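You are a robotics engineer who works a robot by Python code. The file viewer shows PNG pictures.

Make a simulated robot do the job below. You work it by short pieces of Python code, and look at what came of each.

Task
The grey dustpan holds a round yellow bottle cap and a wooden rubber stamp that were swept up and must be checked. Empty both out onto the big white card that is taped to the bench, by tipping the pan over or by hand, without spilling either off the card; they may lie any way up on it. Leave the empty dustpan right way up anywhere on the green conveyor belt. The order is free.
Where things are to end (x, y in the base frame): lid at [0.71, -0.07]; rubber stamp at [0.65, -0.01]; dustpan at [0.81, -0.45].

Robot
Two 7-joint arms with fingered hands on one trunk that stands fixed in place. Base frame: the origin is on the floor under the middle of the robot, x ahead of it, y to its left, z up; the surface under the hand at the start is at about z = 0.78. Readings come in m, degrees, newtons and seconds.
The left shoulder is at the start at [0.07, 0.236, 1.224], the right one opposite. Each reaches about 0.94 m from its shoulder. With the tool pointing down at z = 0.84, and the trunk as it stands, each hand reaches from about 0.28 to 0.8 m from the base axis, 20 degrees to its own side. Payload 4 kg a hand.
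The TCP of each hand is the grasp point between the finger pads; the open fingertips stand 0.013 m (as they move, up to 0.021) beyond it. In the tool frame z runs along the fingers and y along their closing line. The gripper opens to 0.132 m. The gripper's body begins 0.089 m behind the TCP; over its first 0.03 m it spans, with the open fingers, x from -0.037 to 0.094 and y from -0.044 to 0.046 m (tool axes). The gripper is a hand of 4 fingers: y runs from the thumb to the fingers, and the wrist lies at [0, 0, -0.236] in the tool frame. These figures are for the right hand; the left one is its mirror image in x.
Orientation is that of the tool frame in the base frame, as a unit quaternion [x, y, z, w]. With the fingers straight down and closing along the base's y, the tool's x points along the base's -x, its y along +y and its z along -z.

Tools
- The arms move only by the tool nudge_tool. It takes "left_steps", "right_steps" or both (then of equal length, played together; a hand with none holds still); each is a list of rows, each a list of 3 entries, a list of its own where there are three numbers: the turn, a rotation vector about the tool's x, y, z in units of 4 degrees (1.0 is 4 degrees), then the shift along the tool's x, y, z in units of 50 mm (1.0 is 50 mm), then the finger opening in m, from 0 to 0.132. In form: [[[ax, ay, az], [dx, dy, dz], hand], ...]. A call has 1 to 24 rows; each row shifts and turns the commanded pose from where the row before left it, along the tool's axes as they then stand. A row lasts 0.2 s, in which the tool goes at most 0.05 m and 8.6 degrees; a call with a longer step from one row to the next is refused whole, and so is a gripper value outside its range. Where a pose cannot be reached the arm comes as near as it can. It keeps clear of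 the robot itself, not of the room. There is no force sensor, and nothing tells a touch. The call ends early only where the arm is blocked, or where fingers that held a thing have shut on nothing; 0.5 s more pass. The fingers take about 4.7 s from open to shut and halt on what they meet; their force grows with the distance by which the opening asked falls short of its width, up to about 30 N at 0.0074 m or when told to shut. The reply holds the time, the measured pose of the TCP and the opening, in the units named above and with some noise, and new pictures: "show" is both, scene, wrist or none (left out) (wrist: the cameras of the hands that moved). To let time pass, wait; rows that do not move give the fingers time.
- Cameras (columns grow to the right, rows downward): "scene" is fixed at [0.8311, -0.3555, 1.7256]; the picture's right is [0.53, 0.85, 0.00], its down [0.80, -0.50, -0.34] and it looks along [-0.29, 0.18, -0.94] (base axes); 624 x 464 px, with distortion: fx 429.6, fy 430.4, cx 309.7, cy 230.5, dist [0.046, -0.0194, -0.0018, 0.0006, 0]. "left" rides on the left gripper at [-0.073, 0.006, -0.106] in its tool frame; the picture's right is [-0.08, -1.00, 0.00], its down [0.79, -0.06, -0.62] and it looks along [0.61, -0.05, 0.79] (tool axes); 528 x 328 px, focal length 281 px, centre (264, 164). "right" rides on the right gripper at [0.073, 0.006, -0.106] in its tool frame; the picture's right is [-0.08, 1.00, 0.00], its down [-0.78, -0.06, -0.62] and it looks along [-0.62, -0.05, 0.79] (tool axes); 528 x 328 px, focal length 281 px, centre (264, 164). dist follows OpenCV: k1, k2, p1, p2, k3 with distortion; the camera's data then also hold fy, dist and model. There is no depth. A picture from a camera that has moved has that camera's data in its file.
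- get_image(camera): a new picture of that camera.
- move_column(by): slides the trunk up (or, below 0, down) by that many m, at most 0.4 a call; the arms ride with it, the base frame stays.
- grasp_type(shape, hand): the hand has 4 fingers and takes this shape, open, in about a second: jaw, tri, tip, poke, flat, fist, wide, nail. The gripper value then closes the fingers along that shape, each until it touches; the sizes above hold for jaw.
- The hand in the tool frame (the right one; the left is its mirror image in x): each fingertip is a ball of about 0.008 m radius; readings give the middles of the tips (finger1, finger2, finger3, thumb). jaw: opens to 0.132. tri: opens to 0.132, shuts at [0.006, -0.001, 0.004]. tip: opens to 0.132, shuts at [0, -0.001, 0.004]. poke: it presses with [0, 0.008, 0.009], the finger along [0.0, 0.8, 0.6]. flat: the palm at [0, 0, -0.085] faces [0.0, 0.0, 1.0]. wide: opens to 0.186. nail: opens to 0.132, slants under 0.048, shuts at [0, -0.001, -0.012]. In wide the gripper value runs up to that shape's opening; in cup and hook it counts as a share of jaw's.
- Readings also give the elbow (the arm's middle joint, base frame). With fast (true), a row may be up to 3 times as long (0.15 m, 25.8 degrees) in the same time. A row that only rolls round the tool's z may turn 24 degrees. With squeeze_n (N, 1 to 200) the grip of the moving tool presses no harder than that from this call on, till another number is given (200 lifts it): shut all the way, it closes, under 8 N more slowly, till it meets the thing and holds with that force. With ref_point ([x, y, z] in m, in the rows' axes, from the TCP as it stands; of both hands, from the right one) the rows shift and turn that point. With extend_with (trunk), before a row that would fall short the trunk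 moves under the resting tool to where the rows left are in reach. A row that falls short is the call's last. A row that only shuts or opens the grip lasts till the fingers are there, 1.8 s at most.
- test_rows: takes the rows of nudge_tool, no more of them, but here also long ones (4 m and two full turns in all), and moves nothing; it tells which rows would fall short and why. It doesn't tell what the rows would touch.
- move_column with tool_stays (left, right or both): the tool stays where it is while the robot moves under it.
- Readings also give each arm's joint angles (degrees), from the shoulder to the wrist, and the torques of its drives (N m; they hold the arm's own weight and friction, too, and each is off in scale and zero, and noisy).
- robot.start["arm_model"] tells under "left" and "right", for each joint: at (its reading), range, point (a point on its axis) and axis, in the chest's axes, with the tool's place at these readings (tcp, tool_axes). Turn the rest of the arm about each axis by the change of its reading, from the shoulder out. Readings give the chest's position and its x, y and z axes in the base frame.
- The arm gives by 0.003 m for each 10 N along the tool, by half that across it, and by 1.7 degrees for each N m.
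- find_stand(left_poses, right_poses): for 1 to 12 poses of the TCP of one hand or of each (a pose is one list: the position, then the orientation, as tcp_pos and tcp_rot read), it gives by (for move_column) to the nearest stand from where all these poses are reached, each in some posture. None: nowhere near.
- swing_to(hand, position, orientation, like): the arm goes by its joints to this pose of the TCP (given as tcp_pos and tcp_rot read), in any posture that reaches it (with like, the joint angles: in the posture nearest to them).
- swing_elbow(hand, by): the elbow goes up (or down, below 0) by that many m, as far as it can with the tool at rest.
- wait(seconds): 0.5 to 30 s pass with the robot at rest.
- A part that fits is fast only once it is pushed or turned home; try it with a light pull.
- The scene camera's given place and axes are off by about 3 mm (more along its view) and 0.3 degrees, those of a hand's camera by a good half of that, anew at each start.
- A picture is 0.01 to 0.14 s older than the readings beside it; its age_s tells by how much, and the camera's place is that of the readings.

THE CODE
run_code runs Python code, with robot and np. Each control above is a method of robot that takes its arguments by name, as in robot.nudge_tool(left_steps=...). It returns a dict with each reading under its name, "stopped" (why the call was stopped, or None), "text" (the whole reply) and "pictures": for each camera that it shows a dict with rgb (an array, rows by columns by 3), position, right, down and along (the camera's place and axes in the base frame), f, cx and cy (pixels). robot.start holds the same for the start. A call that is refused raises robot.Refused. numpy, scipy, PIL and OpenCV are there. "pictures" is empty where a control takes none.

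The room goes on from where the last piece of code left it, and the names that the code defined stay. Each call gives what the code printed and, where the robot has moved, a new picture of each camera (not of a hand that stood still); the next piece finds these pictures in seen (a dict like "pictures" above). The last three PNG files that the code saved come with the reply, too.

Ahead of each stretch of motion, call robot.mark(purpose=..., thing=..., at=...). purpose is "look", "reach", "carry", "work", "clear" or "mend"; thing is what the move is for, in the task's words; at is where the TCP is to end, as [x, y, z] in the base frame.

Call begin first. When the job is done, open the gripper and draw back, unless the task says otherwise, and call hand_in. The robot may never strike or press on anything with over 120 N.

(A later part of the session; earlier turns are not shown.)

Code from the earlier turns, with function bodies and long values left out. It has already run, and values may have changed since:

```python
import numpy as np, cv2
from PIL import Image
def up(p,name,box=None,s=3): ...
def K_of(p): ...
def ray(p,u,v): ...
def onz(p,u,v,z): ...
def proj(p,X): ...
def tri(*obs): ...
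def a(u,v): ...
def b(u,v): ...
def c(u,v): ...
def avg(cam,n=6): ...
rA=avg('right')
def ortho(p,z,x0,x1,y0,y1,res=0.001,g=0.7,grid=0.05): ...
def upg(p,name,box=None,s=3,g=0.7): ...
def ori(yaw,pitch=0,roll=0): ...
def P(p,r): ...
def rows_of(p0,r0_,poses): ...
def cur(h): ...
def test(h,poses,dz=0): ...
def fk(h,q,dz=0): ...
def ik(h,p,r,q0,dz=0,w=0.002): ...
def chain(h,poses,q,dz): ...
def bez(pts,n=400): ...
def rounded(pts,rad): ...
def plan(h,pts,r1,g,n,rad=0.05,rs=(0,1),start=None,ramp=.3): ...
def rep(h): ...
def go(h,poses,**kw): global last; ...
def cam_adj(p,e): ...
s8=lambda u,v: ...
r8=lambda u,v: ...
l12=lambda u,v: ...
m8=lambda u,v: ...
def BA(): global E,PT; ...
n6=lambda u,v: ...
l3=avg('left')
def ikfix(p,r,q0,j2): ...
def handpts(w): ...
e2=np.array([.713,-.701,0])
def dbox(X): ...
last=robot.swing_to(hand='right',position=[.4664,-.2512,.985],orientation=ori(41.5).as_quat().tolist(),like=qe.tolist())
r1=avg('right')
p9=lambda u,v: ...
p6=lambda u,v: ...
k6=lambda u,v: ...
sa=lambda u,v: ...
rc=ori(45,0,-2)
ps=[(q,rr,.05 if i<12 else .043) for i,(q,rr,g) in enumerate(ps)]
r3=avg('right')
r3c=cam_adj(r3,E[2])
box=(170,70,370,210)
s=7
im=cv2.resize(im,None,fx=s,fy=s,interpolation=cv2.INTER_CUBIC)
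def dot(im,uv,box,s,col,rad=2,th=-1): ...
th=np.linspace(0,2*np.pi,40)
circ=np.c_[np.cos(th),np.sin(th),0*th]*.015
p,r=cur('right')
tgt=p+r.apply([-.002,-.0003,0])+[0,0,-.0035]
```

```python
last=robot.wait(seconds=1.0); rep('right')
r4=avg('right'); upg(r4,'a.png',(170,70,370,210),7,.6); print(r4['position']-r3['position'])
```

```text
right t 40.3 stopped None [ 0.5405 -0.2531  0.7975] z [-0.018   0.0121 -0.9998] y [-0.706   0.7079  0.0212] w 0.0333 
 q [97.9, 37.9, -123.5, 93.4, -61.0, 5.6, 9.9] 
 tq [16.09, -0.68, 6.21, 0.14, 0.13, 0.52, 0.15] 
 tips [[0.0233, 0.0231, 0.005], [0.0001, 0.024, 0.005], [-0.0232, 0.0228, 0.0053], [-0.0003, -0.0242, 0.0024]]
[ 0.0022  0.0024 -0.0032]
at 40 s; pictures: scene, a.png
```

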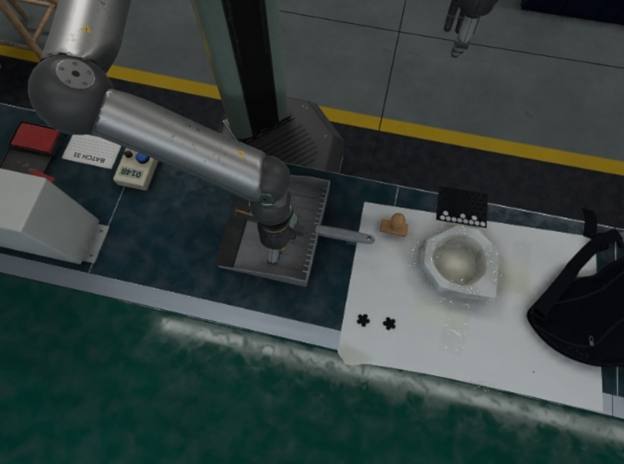

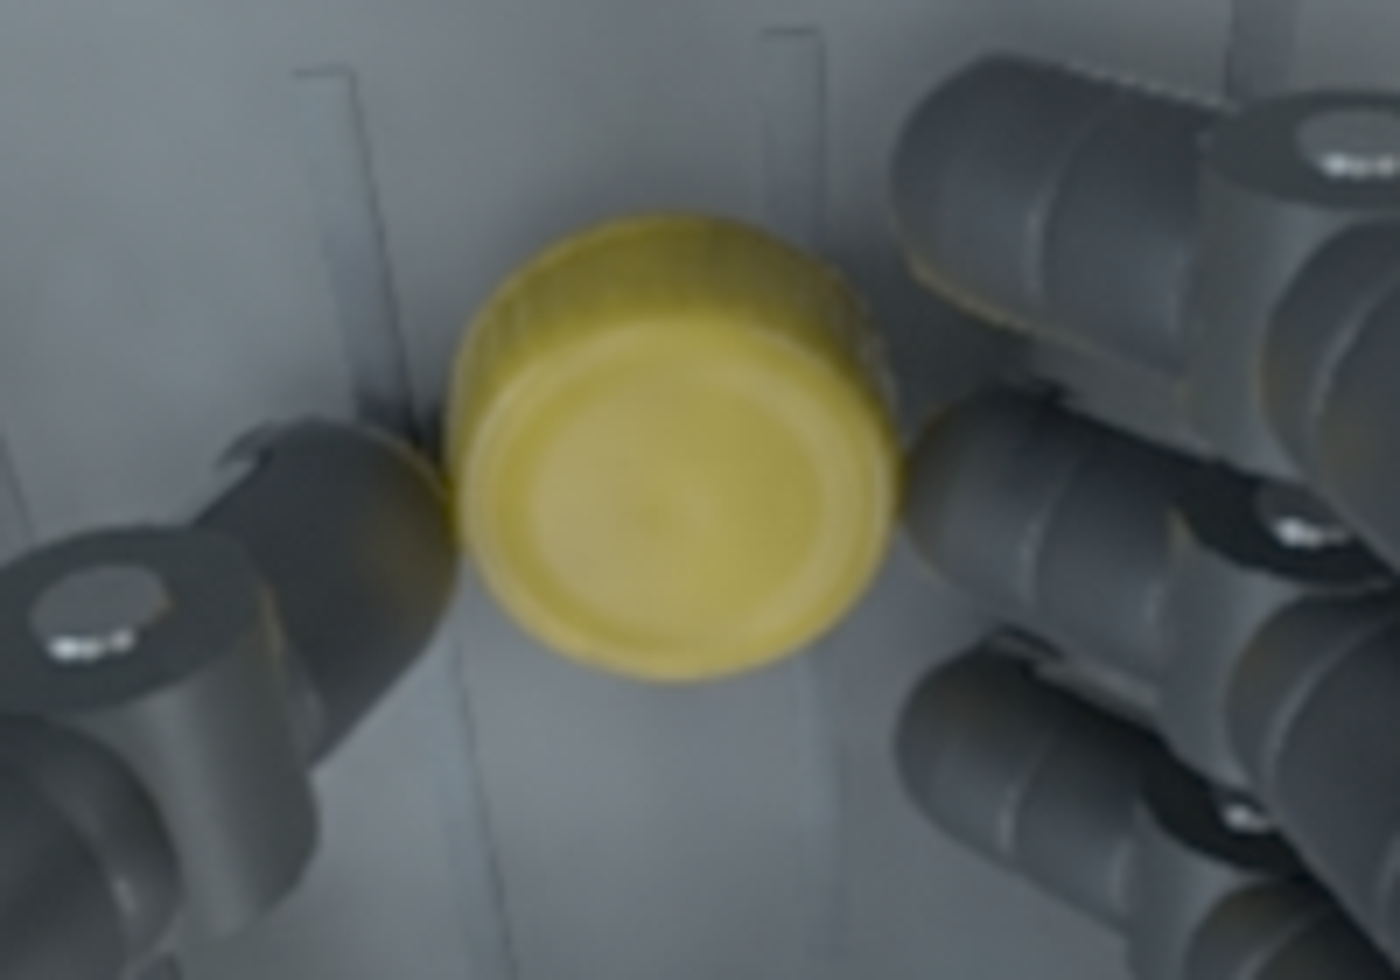

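```python
p,r=cur('right')
robot.mark(purpose='carry',thing='yellow bottle cap',at=[.716,-.08,.795])
go('right',plan('right',[p+[0,0,.04]],r,.024,5))
r5=avg('right'); upg(r5,'a.png',(170,70,370,210),7,.6)
sc4=avg('scene'); scc=cam_adj(sc4,E[0]); upg(sc4,'b.png',(340,190,460,300),10)
```

```text
right t 41.8 stopped None [ 0.5383 -0.2523  0.8348] z [-0.024   0.0161 -0.9996] y [-0.7058  0.7078  0.0283] w 0.0271 
 q [101.7, 39.5, -121.6, 96.4, -64.9, 7.8, 10.9] 
 tq [19.07, -1.35, 8.13, -1.32, 0.03, 0.05, 0.12] 
 tips [[0.0235, 0.0207, 0.0054], [0.0001, 0.024, 0.005], [-0.0223, 0.0204, 0.0057], [0.0003, -0.0223, 0.0027]]
at 42 s; pictures: scene, right, a.png, b.png
```

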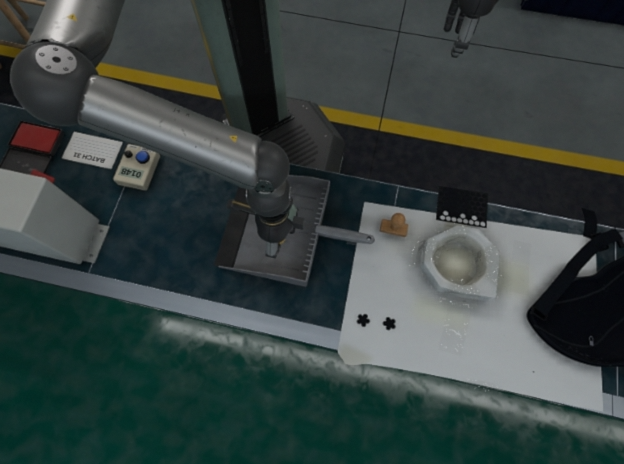

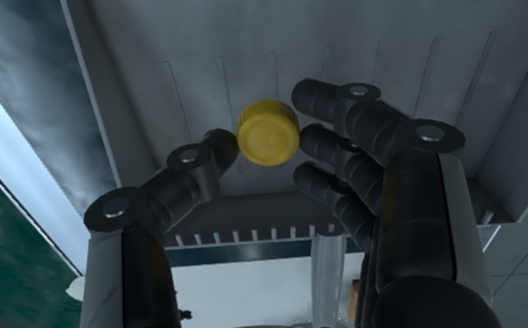

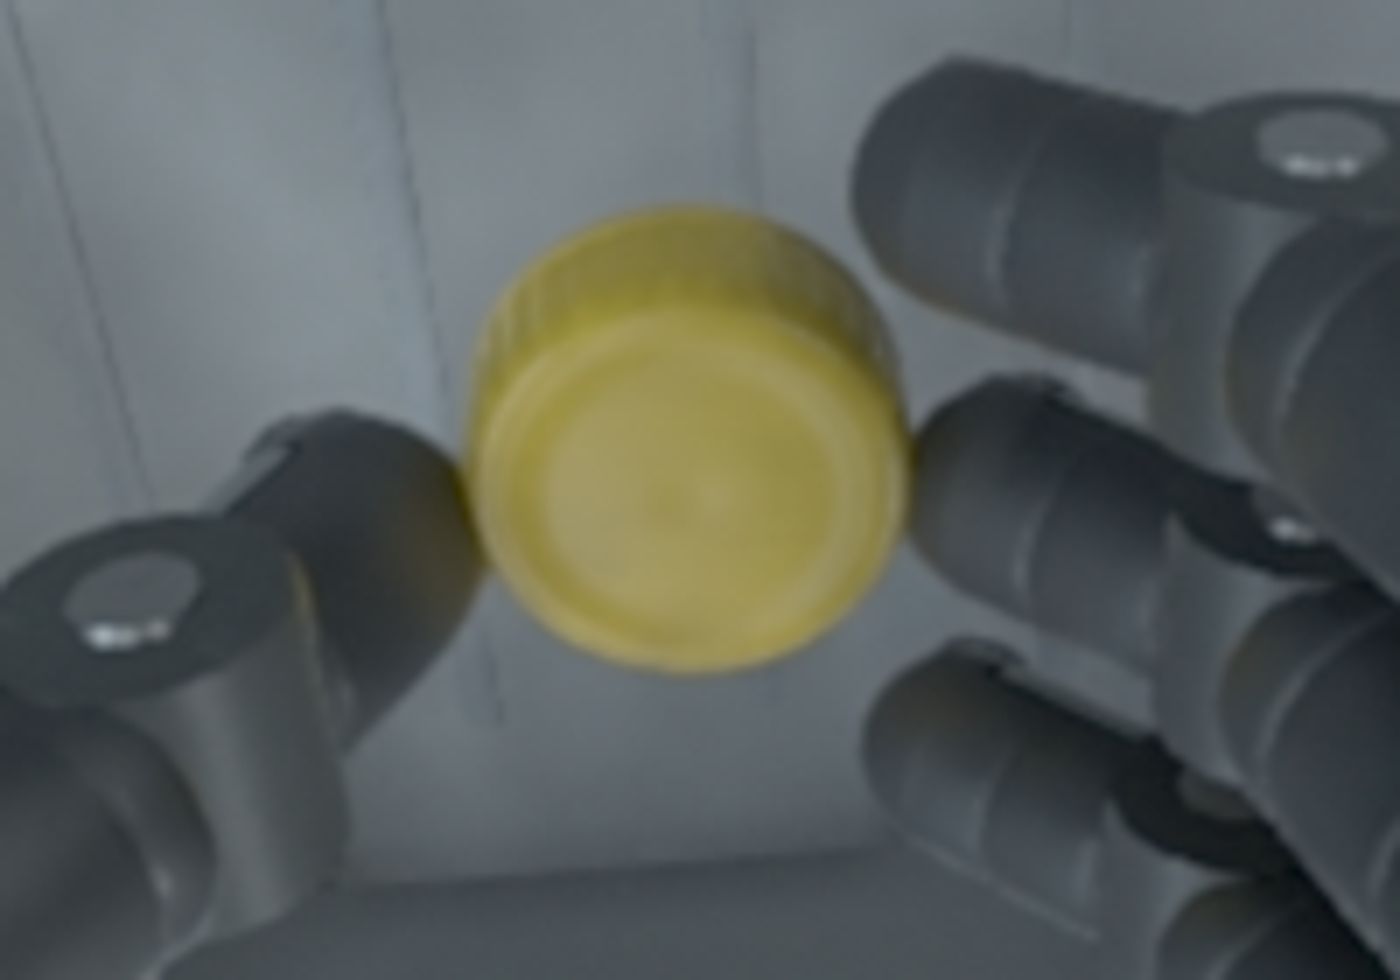

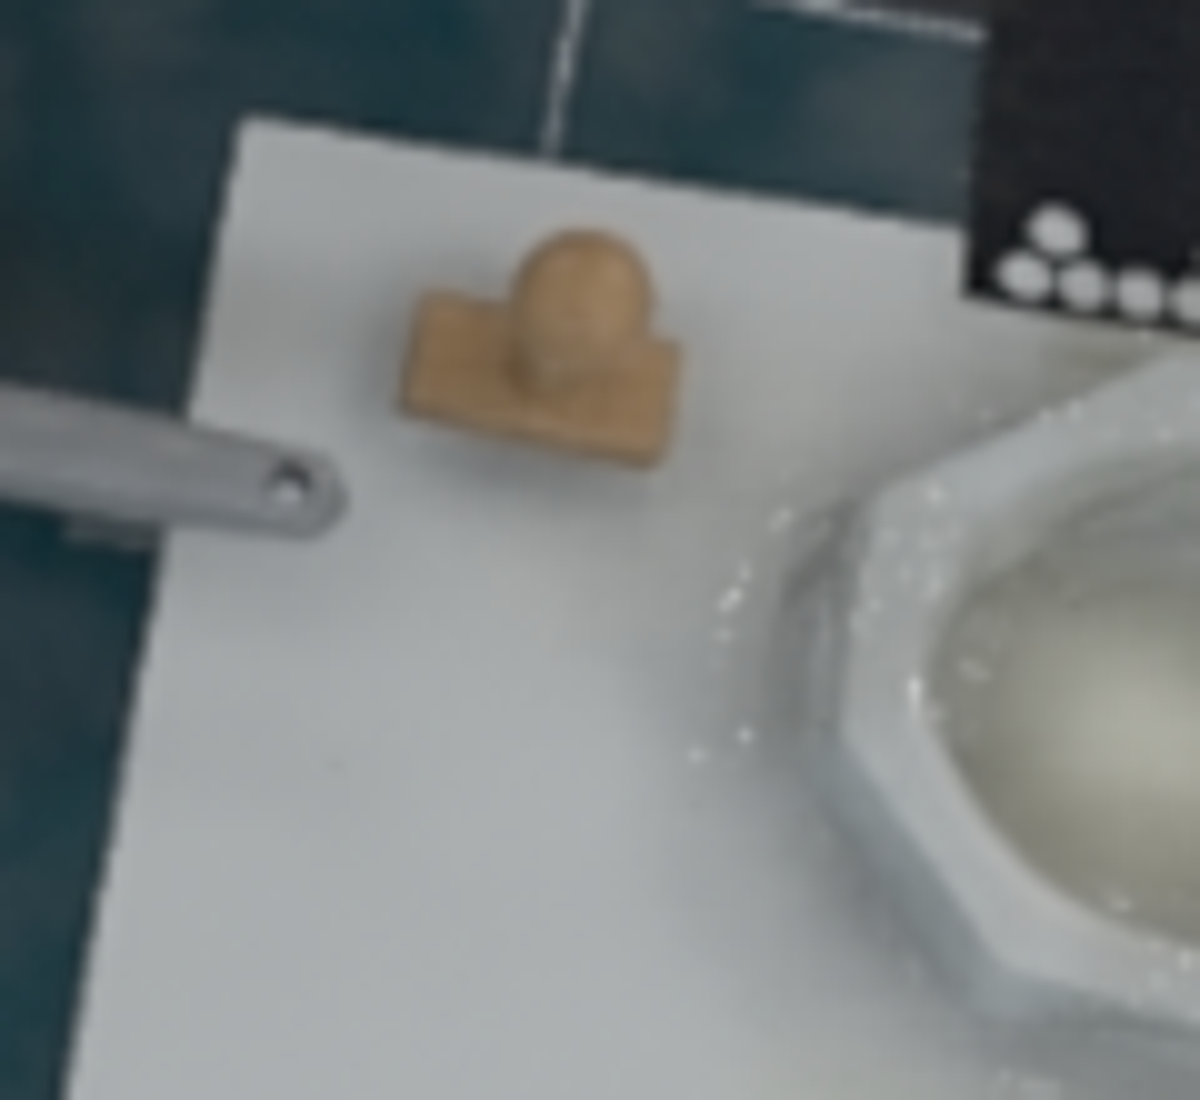

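```python
p,r=cur('right'); r5c=cam_adj(r5,E[2])
def ontool(u,v,x):
    o,d=ray(r5c,u,v); o=r.inv().apply(o-p); d=r.inv().apply(d); return o+d*(x-o[0])/d[0]
for uv,x in(((357,91),.034),((431,132),.034),((465,138),.034),((189,154),.012),((113,208),.012),((82,215),.012),((80,320),.008),((461,300),.03)): print(uv,ontool(*uv,x))
kn=onz(scc,340+58.3-.5,190+30.2-.5,.841); print('knob',kn)
sph=[]
for x in(-.023,0,.023):
    for A,B in(((.029,.005),(.040,-.012)),((.040,-.012),(.047,-.035)),((.047,-.035),(.033,-.09))):
        for t in np.linspace(0,1,4): sph.append([x,A[0]+(B[0]-A[0])*t,A[1]+(B[1]-A[1])*t])
sph+= [[0,-s[1],s[2]] for s in sph if s[0]==0]; sph=np.array(sph)
def seg(X,A,B):
    A,B=np.array(A),np.array(B);t=np.clip((X-A)@(B-A)/((B-A)@(B-A)),0,1);return np.linalg.norm(X-A-t[:,None]*(B-A),axis=1).min()
for T_ in([.71,-.07],[.712,-.08],[.713,-.087]):
  for yaw in(0,10,20,30,45):
    rr=ori(yaw,-4,-2); X=np.vstack([np.r_[T_,z]+rr.apply(sph) for z in np.arange(.795,.88,.01)])
    print(T_,yaw,np.array([seg(X,kn,kn-[0,0,.01])-.016,seg(X,[.565,-.169,.82],[.648,-.086,.831])-.012,min(seg(X,[.749,-.014,.82],[.712,.026,.82]),seg(X,[.749,-.014,.82],[.81,-.014,.82]))])-.012)
for pit in(-2,-4,-6): print(pit,test('right',[([.6,-.21,.875],ori(35,0,-2)),([.712,-.095,.875],ori(10,pit,-2)),([.712,-.08,.795],ori(10,pit,-2))]))
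```

```text
(357, 91) [ 0.034   0.0368 -0.0185]
(431, 132) [ 0.034   0.0484 -0.0463]
(465, 138) [ 0.034   0.0549 -0.0499]
(189, 154) [ 0.012  -0.0263 -0.0175]
(113, 208) [ 0.012  -0.0455 -0.0452]
(82, 215) [ 0.012  -0.0546 -0.0475]
(80, 320) [ 0.008  -0.041  -0.0781]
(461, 300) [ 0.03    0.0353 -0.0872]
knob [ 0.6474 -0.0093  0.841 ]
[0.71, -0.07] 0 [0.012  0.0359 0.0103]
[0.71, -0.07] 10 [0.0077 0.0295 0.014 ]
[0.71, -0.07] 20 [0.0071 0.0231 0.0188]
[0.71, -0.07] 30 [0.0102 0.0169 0.0244]
[0.71, -0.07] 45 [0.0135 0.0079 0.0327]
[0.712, -0.08] 0 [0.0184 0.0303 0.016 ]
[0.712, -0.08] 10 [0.0156 0.0239 0.0192]
[0.712, -0.08] 20 [0.0162 0.0176 0.0241]
[0.712, -0.08] 30 [0.0201 0.0119 0.0298]
[0.712, -0.08] 45 [0.0224 0.0005 0.038 ]
[0.713, -0.087] 0 [0.0233 0.0269 0.0214]
[0.713, -0.087] 10 [0.0214 0.0205 0.0234]
[0.713, -0.087] 20 [0.0227 0.0146 0.0282]
[0.713, -0.087] 30 [0.0269 0.0084 0.0338]
[0.713, -0.087] 45 [ 0.0287 -0.0042  0.042 ]
-2 every row is in reach
-4 every row is in reach
-6 every row is in reach
at 42 s; pictures: scene
```

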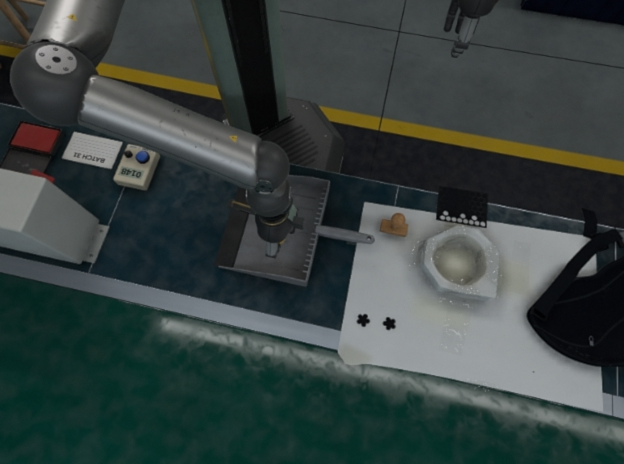

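```python
tgt=[.712,-.081,.7948]
robot.mark(purpose='carry',thing='yellow bottle cap',at=tgt)
go('right',plan('right',[[.548,-.244,.875],[.713,-.095,.875],tgt],ori(18,-3,-2),.024,18,rad=.04,rs=(.05,.7),ramp=.25))
```

```text
right t 45.9 stopped None [ 0.7127 -0.0809  0.7949] z [ 0.0412  0.047  -0.998 ] y [-0.3091  0.9505  0.032 ] w 0.0268 
 q [84.3, -10.8, -139.5, 19.4, -57.6, 42.2, 28.9] 
 tq [22.8, -0.27, 1.29, -5.12, 0.2, -0.12, 0.18] 
 tips [[0.0228, 0.0213, 0.0046], [0.0, 0.0243, 0.0056], [-0.023, 0.0201, 0.0047], [0.0004, -0.0212, 0.003]]
at 46 s; pictures: scene, right
```

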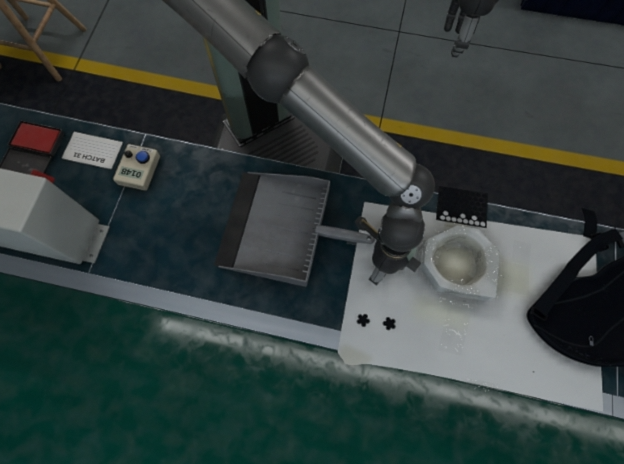

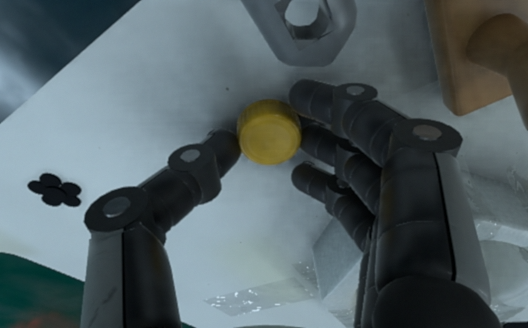

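```python
root,hole=PT['root'],PT['hole']; ax=(hole-root)/np.linalg.norm(hole-root); sd=np.cross([0,0,1],ax); sd/=np.linalg.norm(sd); nz=np.cross(ax,sd)
print(ax,np.degrees(np.arctan2(ax[1],ax[0])),np.degrees(np.arcsin(ax[2])))
def ring(s_,a_=.012,b_=.009):
    th=np.linspace(0,2*np.pi,30); f=lambda c_:np.sign(c_)*np.abs(c_)**.7
    return root+ax*s_-nz*b_+np.outer(f(np.cos(th))*a_,sd)+np.outer(f(np.sin(th))*b_,nz)
outs=[]
for pic,e,box in((l3,1,(458,120,528,200)),(rA,2,(448,30,528,122)),(r1,2,(238,150,308,238))):
    s=10; im=np.ascontiguousarray((255*(pic['rgb']/255.)**.6).astype('uint8')[box[1]:box[3],box[0]:box[2]]); im=cv2.resize(im,None,fx=s,fy=s,interpolation=cv2.INTER_CUBIC)
    for s_ in(.002,.024,.047,.07): dot(im,proj(cam_adj(pic,E[e]),ring(s_)),box,s,(255,0,0))
    outs.append(im[:800])
Image.fromarray(np.hstack(outs)).save('a.png')
r6=avg('right'); upg(r6,'b.png',(200,0,400,120),6,.6)
```

```text
[0.703  0.7051 0.093 ] 45.08569359772841 5.338463497649905
at 46 s; pictures: b.png
```

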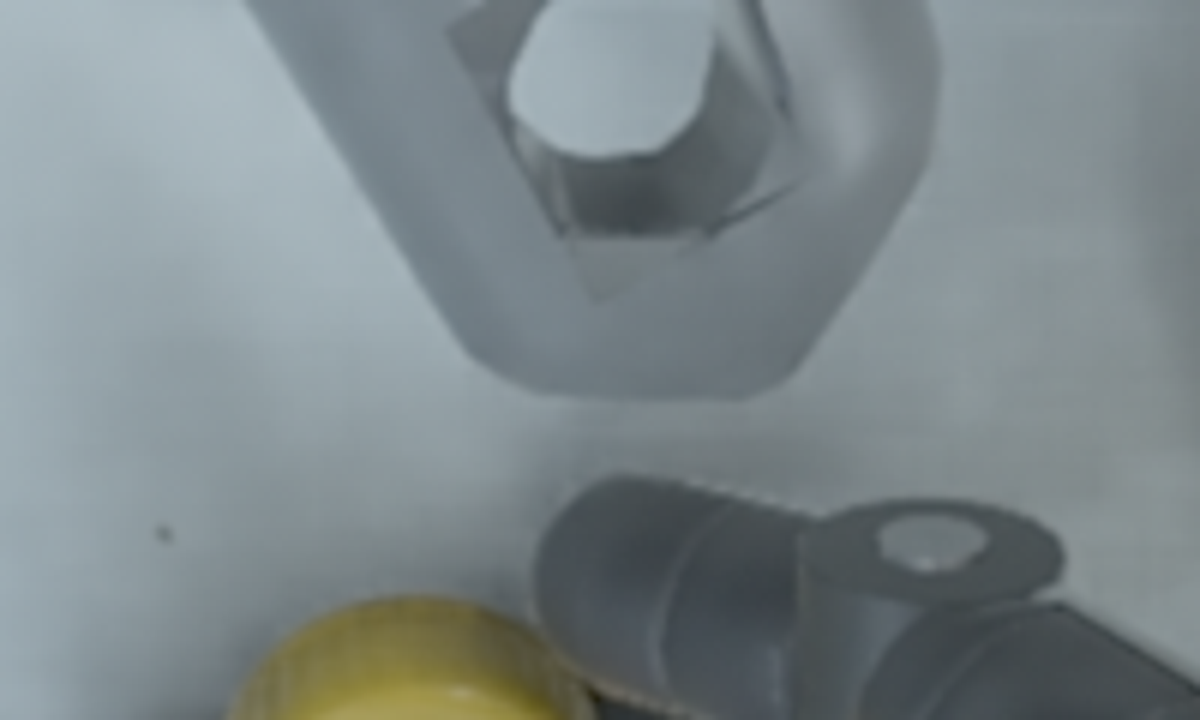

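View /workdir/runs/start0/a.png

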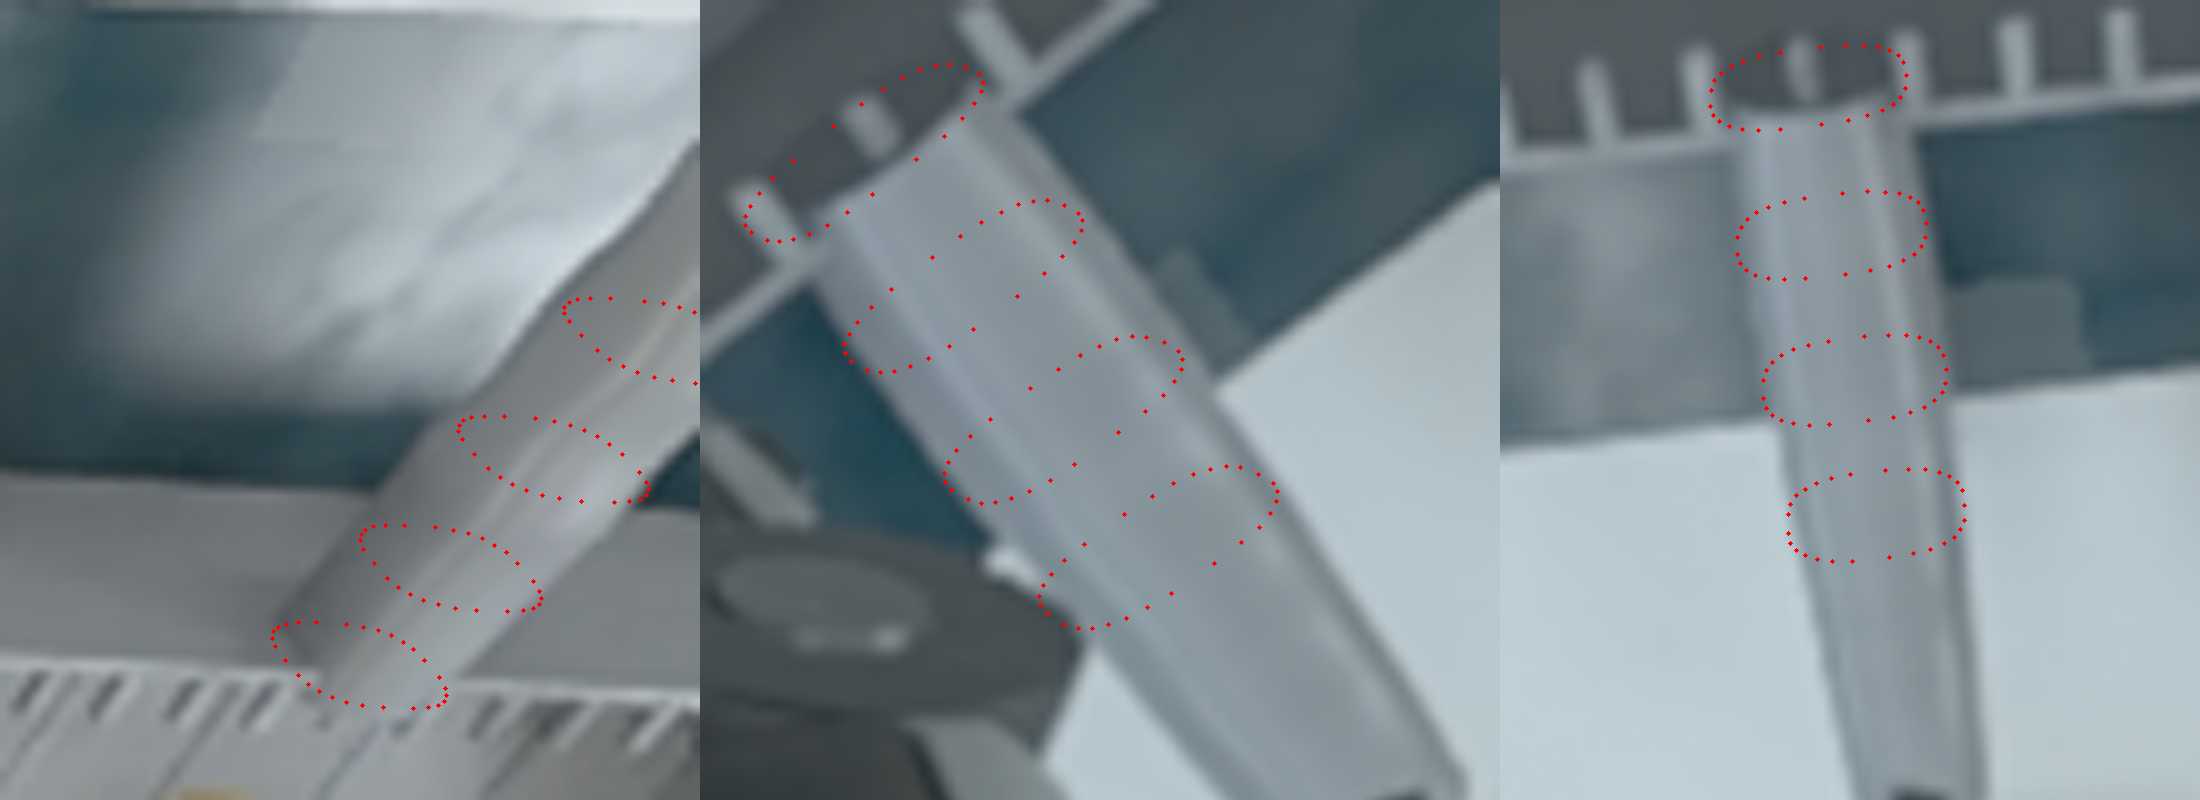

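```python
p,r=cur('right')
G=root+ax*.046-nz*.0095; G[2]=.8258; rg_=ori(45,-3,-2); print(G)
print(test('right',[([.713,-.092,.88],r),([G[0],G[1],.875],rg_),(G,rg_),(G+[0,0,.06],rg_),([.62,-.3,.88],ori(100,-3,-2)),([.69,-.46,.88],ori(170,-1,-2)),([.69,-.46,.826],ori(170,-3,-2))]))
robot.mark(purpose='clear',thing='yellow bottle cap',at=[.713,-.09,.88])
go('right',[(p,r,.042)])
robot.mark(purpose='reach',thing='grey dustpan',at=G.tolist())
ps=plan('right',[[.713,-.087,.888],[G[0]+.008,G[1]+.003,.884],G],rg_,.046,16,rad=.03,rs=(.3,.75),ramp=.25)
ps=[(q,rr,.042 if i<6 else .047) for i,(q,rr,g) in enumerate(ps)]
go('right',ps)
```

```text
[ 0.5979 -0.1363  0.8258]
right hand would fall short: row 6, 7 (row 6: joint 3 at its end (1 is at the shoulder); short by 0.014 m and 5.0 degrees; another posture of the arm reaches the last pose; with extend_with the robot looks for a place from which the rows are in reach)
right t 47.3 stopped None [ 0.7129 -0.0781  0.7954] z [ 0.0434  0.0454 -0.998 ] y [-0.3109  0.95    0.0297] w 0.0447 
 q [84.3, -10.8, -139.1, 19.5, -57.8, 41.7, 28.6] 
 tq [22.28, 1.06, 0.79, -4.49, -0.2, -0.35, 0.16] 
 tips [[0.0234, 0.0297, 0.0049], [0.0001, 0.0299, 0.0052], [-0.0227, 0.0284, 0.0047], [-0.0003, -0.0315, 0.0022]]
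right t 50.9 stopped None [ 0.598  -0.1383  0.8249] z [ 0.008   0.0639 -0.9979] y [-0.7095  0.7036  0.0394] w 0.0469 
 q [98.5, 21.7, -121.2, 81.1, -59.7, 13.2, 15.6] 
 tq [21.79, -0.19, 7.71, -1.84, 0.25, 0.08, 0.13] 
 tips [[0.0237, 0.0308, 0.0053], [0.0001, 0.0314, 0.005], [-0.0229, 0.0317, 0.0053], [0.0004, -0.033, 0.0028]]
at 51 s; pictures: scene, right
```

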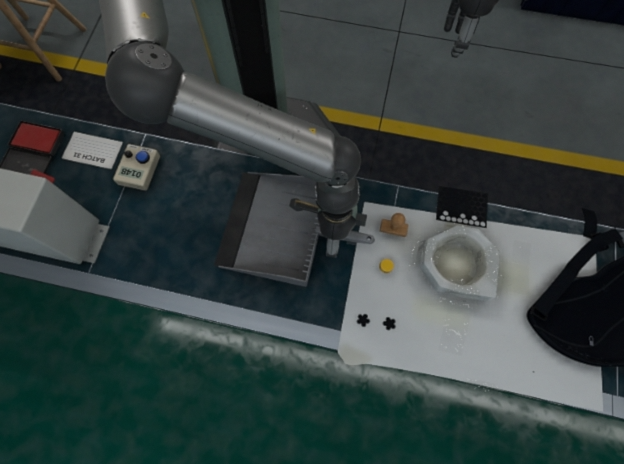

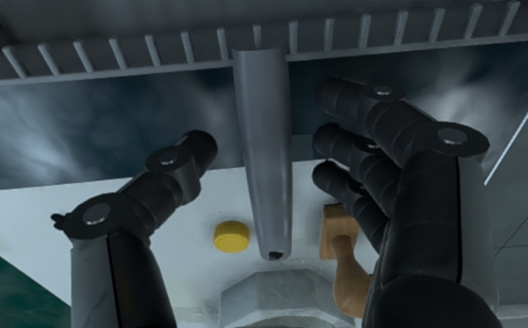

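```python
r7=avg('right'); r7c=cam_adj(r7,E[2]); p,r=cur('right')
box=(170,20,370,270);s=4
im=np.ascontiguousarray((255*(r7['rgb']/255.)**.6).astype('uint8')[box[1]:box[3],box[0]:box[2]]); im=cv2.resize(im,None,fx=s,fy=s,interpolation=cv2.INTER_CUBIC)
for s_ in(.0,.024,.047,.07): dot(im,proj(r7c,ring(s_)),box,s,(255,0,0),1)
dot(im,proj(r7c,hole),box,s,(0,255,0),3)
Image.fromarray(im).save('h.png')
dd=lambda X:(np.array(X)[...,:2]-[.8,-.27])@e2[:2]
def panpts(T_,yaw):
    u=np.array([np.cos(np.radians(yaw)),np.sin(np.radians(yaw))]); v=np.array([-u[1],u[0]]); T_=np.array(T_[:2])
    return np.array([T_+.084*u,T_-.042*u+.122*v,T_-.042*u-.122*v,T_-.255*u+.122*v,T_-.255*u-.122*v,T_-.148*u,T_-.085*u])
for T_,yaw in(([.69,-.46],170),([.685,-.46],170),([.675,-.46],170),([.695,-.44],162),([.685,-.445],165)):
  print(T_,yaw,dd(panpts(T_,yaw))[:5],panpts(T_,yaw)[5:].ravel())
  for pit in(-3,0,3):
    print('  ',pit,test('right',[(G+[0,0,.05],rg_),([.62,-.3,.875],ori(100,pit,-2)),([.66,-.4,.875],ori(140,pit,-2)),(T_+[.865],ori(yaw,pit,-2)),(T_+[.826],ori(yaw,pit,-2))])[:140])
```

```text
[0.69, -0.46] 170 [-0.0144  0.1585  0.0202  0.334   0.1957] [ 0.8358 -0.4857  0.7737 -0.4748]
   -3 right hand would fall short: row 4, 5 (row 4: joint 3 at its end (1 is at the shoulder); short by 0.029 m and 12.0 degrees; another posture 
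   0 right hand would fall short: row 5 (row 5: joint 3 at its end (1 is at the shoulder); short by 0.02 m and 0.0 degrees; another posture of th
   3 every row is in reach
[0.685, -0.46] 170 [-0.018   0.1549  0.0167  0.3304  0.1922] [ 0.8308 -0.4857  0.7687 -0.4748]
   -3 right hand would fall short: row 4, 5 (row 4: joint 3 at its end (1 is at the shoulder); short by 0.022 m and 9.0 degrees; another posture o
   0 every row is in reach
   3 every row is in reach
[0.675, -0.46] 170 [-0.0251  0.1478  0.0096  0.3233  0.185 ] [ 0.8208 -0.4857  0.7587 -0.4748]
   -3 right hand would fall short: row 4, 5 (row 4: joint 3 at its end (1 is at the shoulder); short by 0.009 m and 4.0 degrees; another posture o
   0 every row is in reach
   3 every row is in reach
[0.695, -0.44] 162 [-0.0309  0.1363  0.0274  0.3269  0.218 ] [ 0.8358 -0.4857  0.7758 -0.4663]
   -3 right hand would fall short: row 4, 5 (row 4: joint 3 at its end (1 is at the shoulder); short by 0.023 m and 9.0 degrees; another posture o
   0 right hand would fall short: row 5 (row 5: joint 3 at its end (1 is at the shoulder); short by 0.01 m and 0.0 degrees; another posture of th
   3 every row is in reach
[0.685, -0.445] 165 [-0.0324  0.1373  0.0171  0.3227  0.2025] [ 0.828  -0.4833  0.7671 -0.467 ]
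   -3 right hand would fall short: row 4, 5 (row 4: joint 3 at its end (1 is at the shoulder); short by 0.014 m and 6.0 degrees; another posture o
   0 every row is in reach
   3 every row is in reach
at 51 s; pictures: scene, h.png
```

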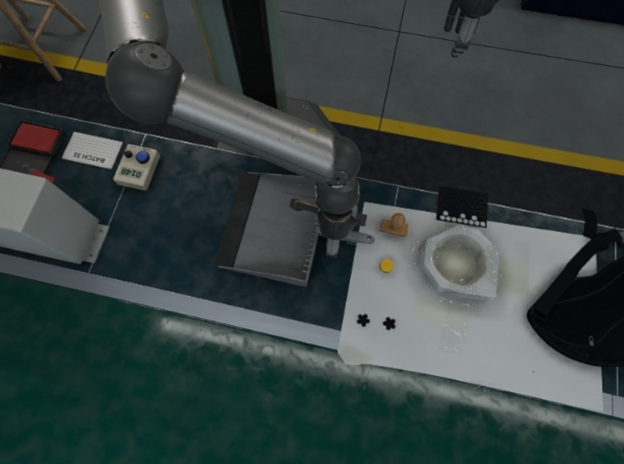

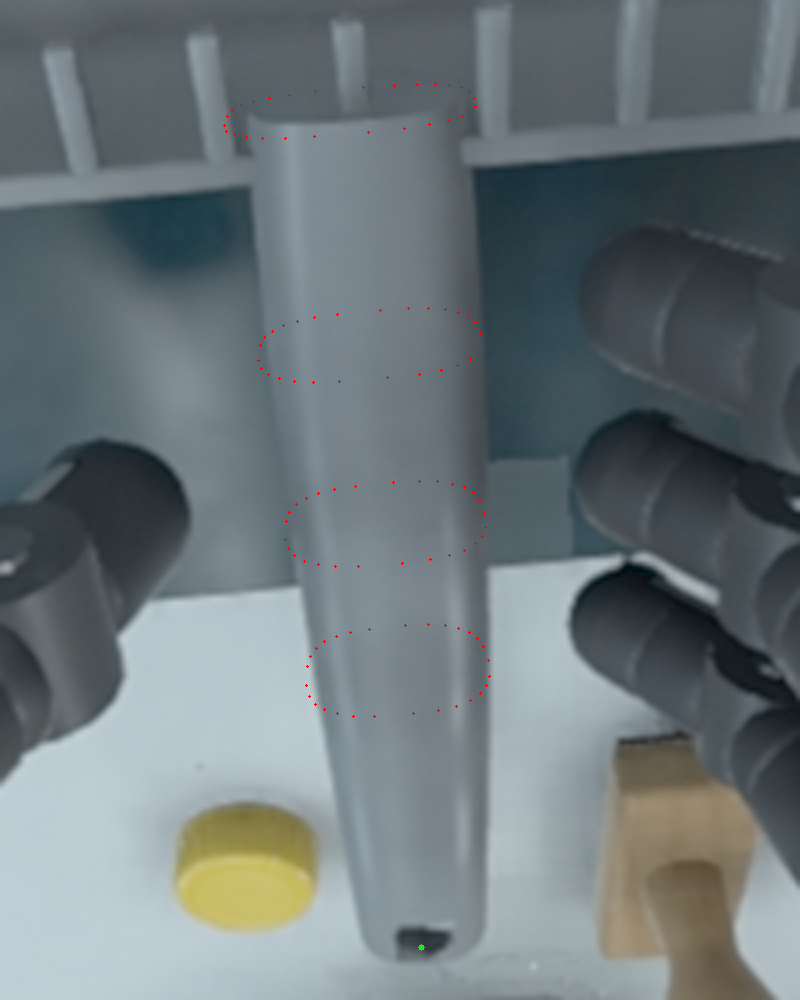

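```python
p,r=cur('right'); rg_=ori(45,-1,-2); tgt=p+[-.001,-.001,.0005]
robot.mark(purpose='reach',thing='grey dustpan',at=tgt.tolist())
go('right',[(tgt,rg_,.038),(tgt,rg_,.014),(tgt,rg_,.014)],squeeze_n=25)
r8p=avg('right'); upg(r8p,'g.png',(130,0,430,280),4,.6)
```

```text
right t 53.0 stopped None [ 0.596  -0.139   0.8253] z [-0.0105  0.0411 -0.9991] y [-0.706   0.7073  0.0365] w 0.0193 
 q [98.5, 20.2, -121.5, 79.7, -61.2, 14.3, 15.9] 
 tq [22.88, 0.14, 7.93, -2.36, 0.01, 0.02, 0.12] 
 tips [[0.0231, 0.0166, 0.0045], [-0.0003, 0.0166, 0.0042], [-0.0239, 0.0171, 0.0047], [0.0004, -0.0169, 0.0032]]
at 53 s; pictures: scene, right, g.png
```

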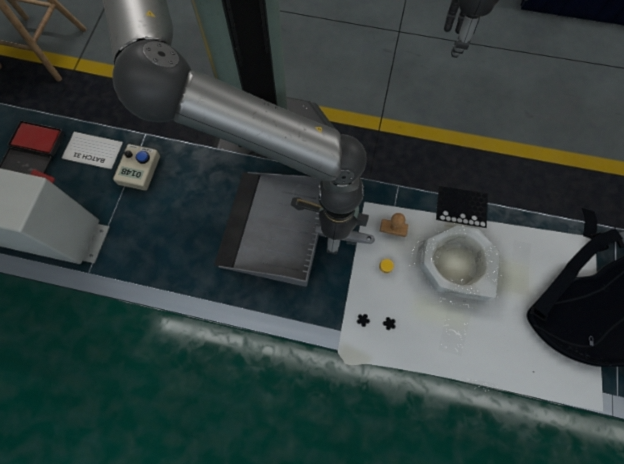

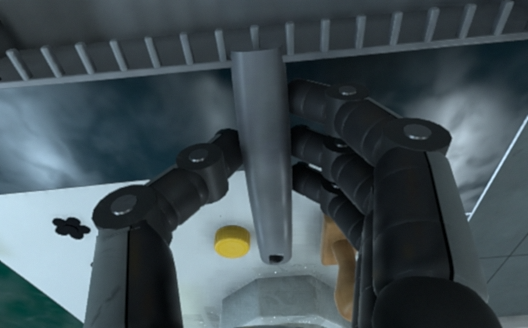

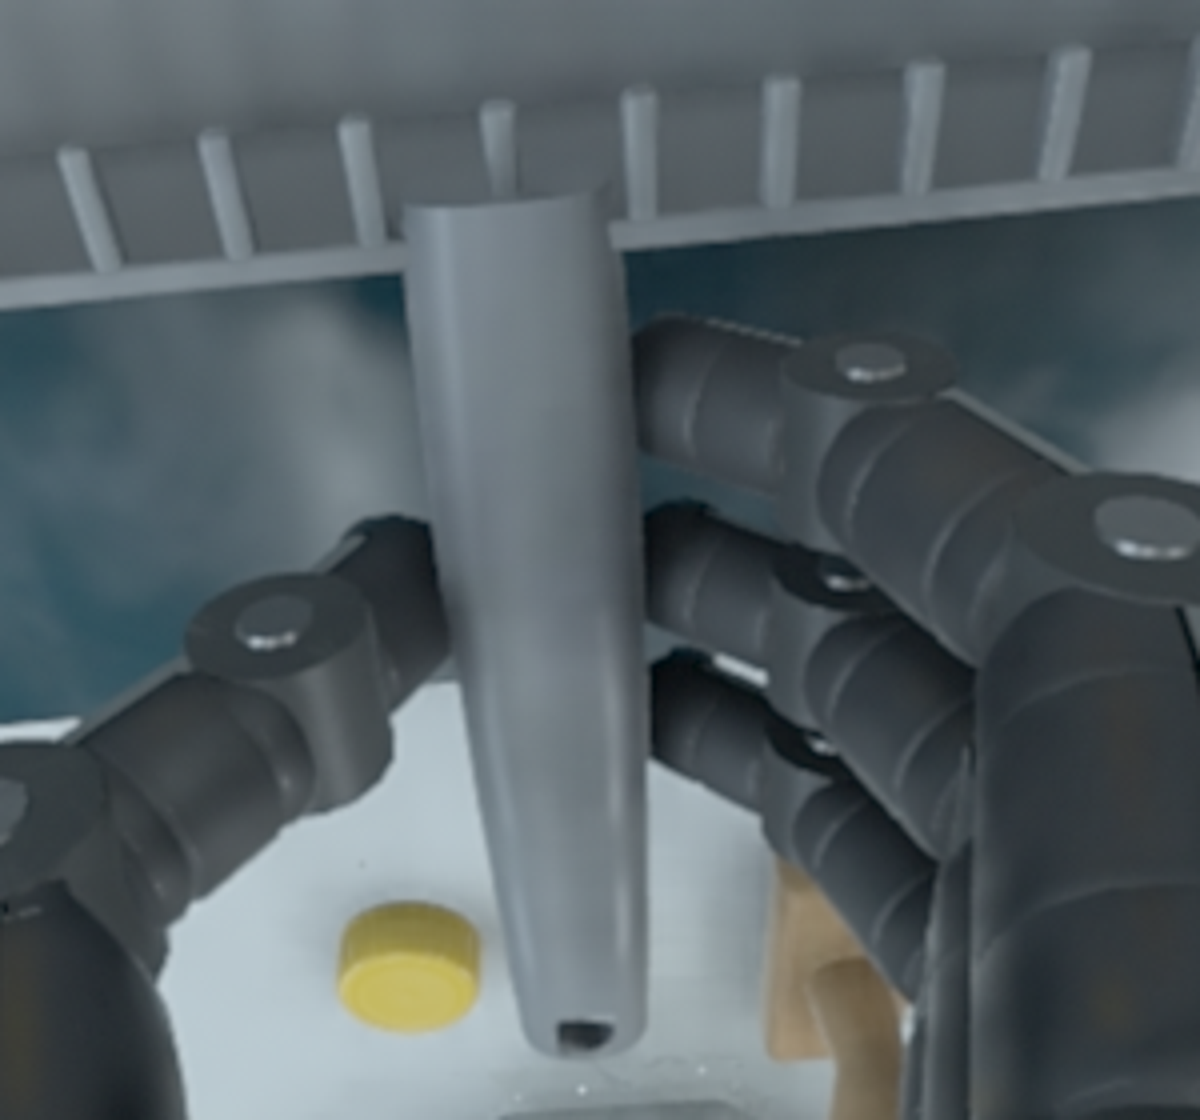

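```python
p,r=cur('right'); Pg,Rg=p.copy(),r
robot.mark(purpose='carry',thing='grey dustpan',at=[.688,-.46,.826])
go('right',plan('right',[p+[0,-.005,.05]],ori(45,1,-2),.014,6))
r9=avg('right'); upg(r9,'g2.png',(130,0,430,280),4,.6)
l4=avg('left'); upg(l4,'g3.png',(390,90,528,300),5)
```

```text
right t 54.6 stopped None [ 0.5965 -0.1435  0.8764] z [-0.0361  0.0089 -0.9993] y [-0.7043  0.7092  0.0318] w 0.0194 
 q [103.4, 19.9, -120.2, 80.1, -67.2, 18.6, 15.3] 
 tq [22.77, -0.26, 7.82, -2.7, -0.21, 0.04, 0.12] 
 tips [[0.0231, 0.0166, 0.0045], [-0.0003, 0.0166, 0.0042], [-0.0234, 0.0171, 0.0042], [0.0004, -0.0169, 0.0032]]
at 55 s; pictures: scene, right, g2.png, g3.png
```

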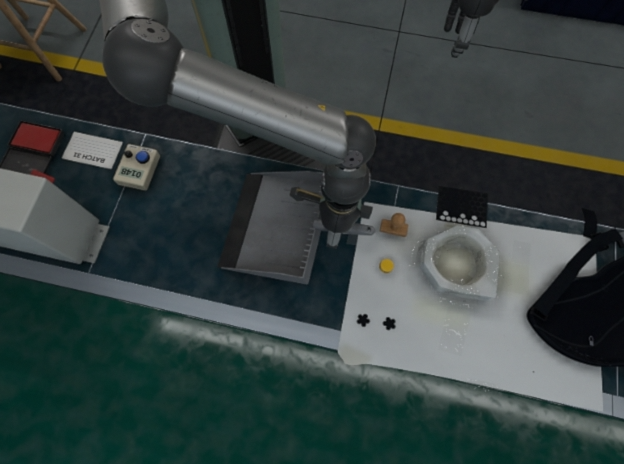

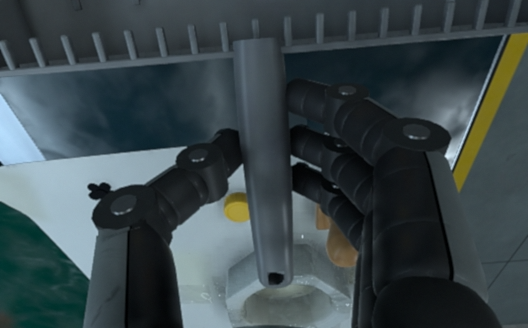

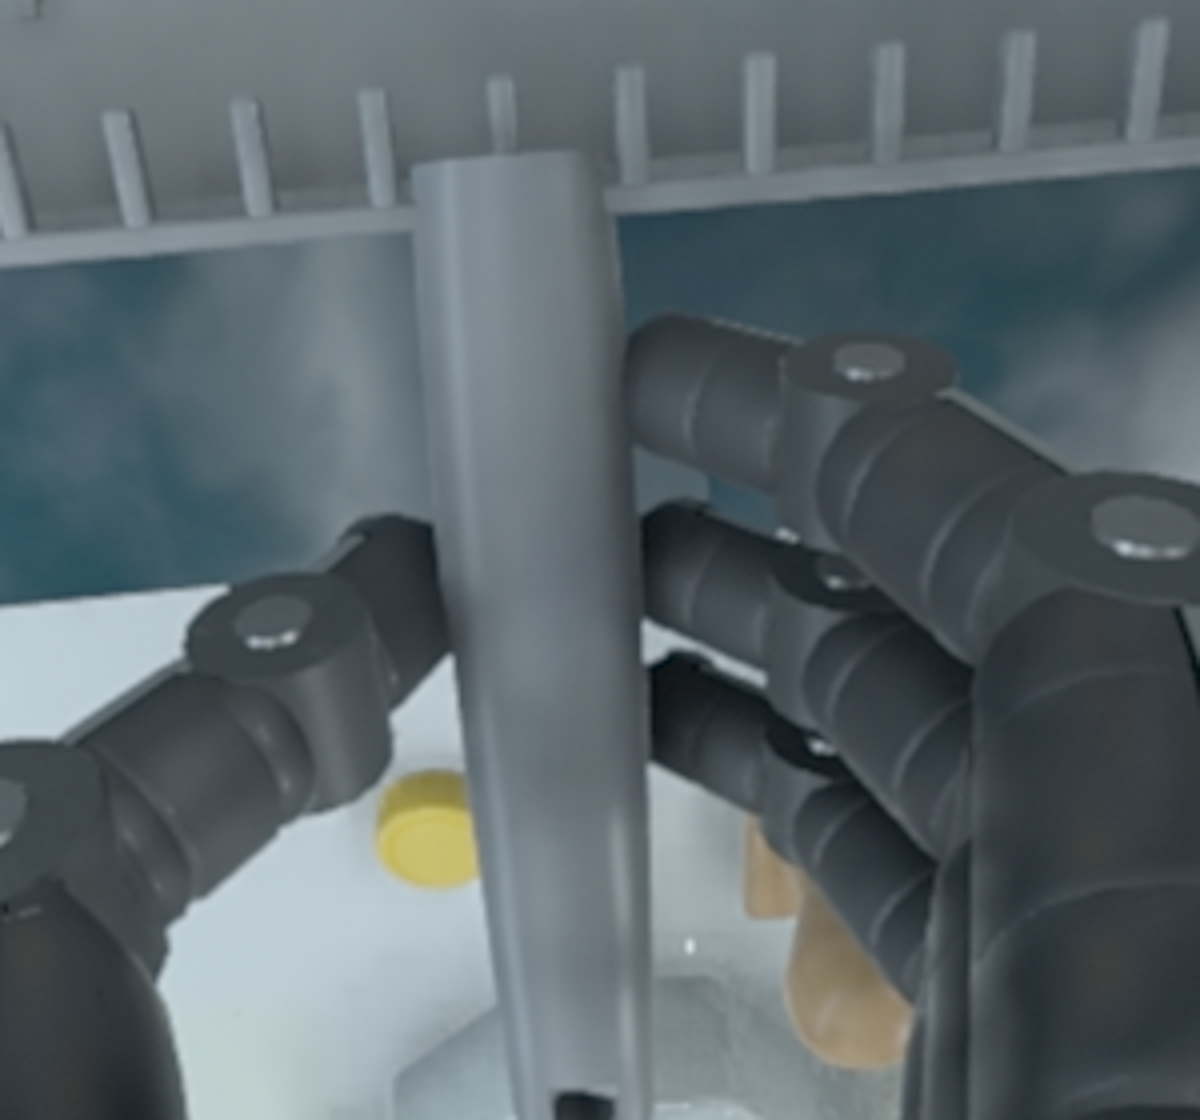

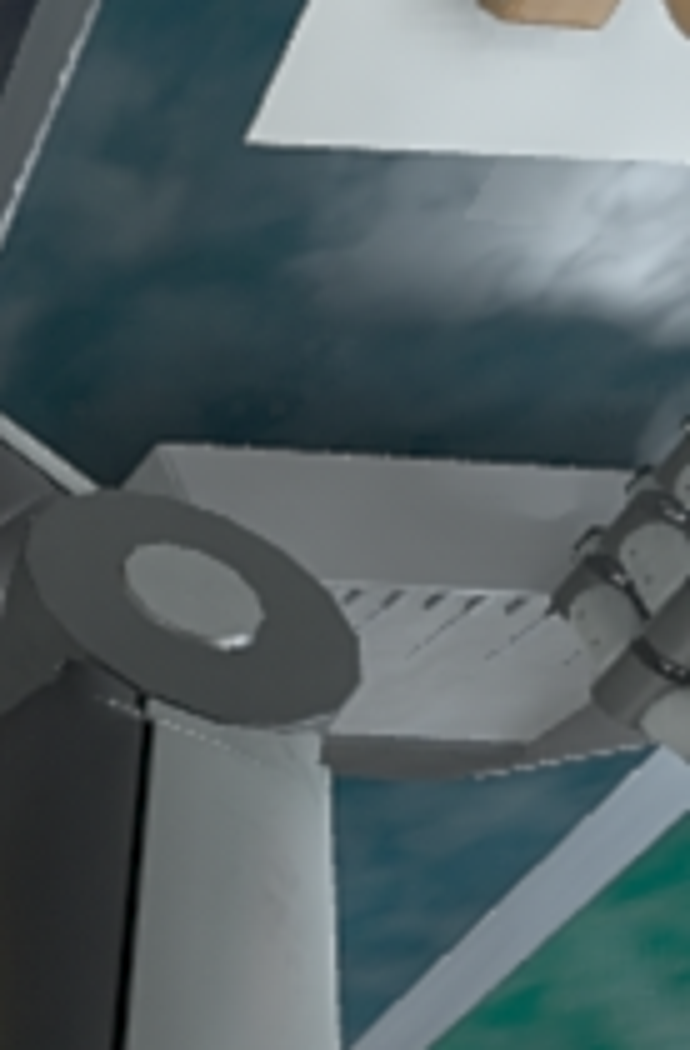

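```python
def tool_ray(pic,u,v):
    pc=cam_adj(pic,E[2]); o,d=ray(pc,u,v)
    B=np.array([pic['right'],pic['down'],pic['along']]).T
    return CT[0]+CT[1]@B.T@(o-pic['position']), CT[1]@B.T@d
p,r=cur('right'); CT=(r.inv().apply(r9['position']-p), r.inv().as_matrix()@np.array([r9['right'],r9['down'],r9['along']]).T); print(CT)
hT=Rg.inv().apply(hole-Pg); piv=np.array([0,0,.004])
def hang(pic,u,v):
    o,d=tool_ray(pic,u,v); Lh=np.linalg.norm(hT-piv); bq=(o-piv)@d; t=-bq+np.sqrt(bq*bq-((o-piv)@(o-piv)-Lh**2)); X=o+t*d-piv
    return np.degrees(np.arctan2(-X[2],-X[0]))
print(hang(r8p,130+584/4,1034/4),hang(r9,130+584/4,1112/4))
sc5=avg('scene'); upg(sc5,'s5.png',(210,160,390,300),8)
print(onz(cam_adj(l4,E[1]),390+475/5,90+778/5,.783),onz(cam_adj(l3,E[1]),390+548/6,90+940/6,.783))
```

```text
(array([ 0.0743,  0.0045, -0.1066]), array([[-0.0763, -0.7837, -0.6164],
       [ 0.9971, -0.0615, -0.0452],
       [-0.0025, -0.6181,  0.7861]]))
10.100527749827739 22.094110328779923
[ 0.5148 -0.3946  0.783 ] [ 0.5085 -0.3911  0.783 ]
at 55 s; pictures: s5.png
```

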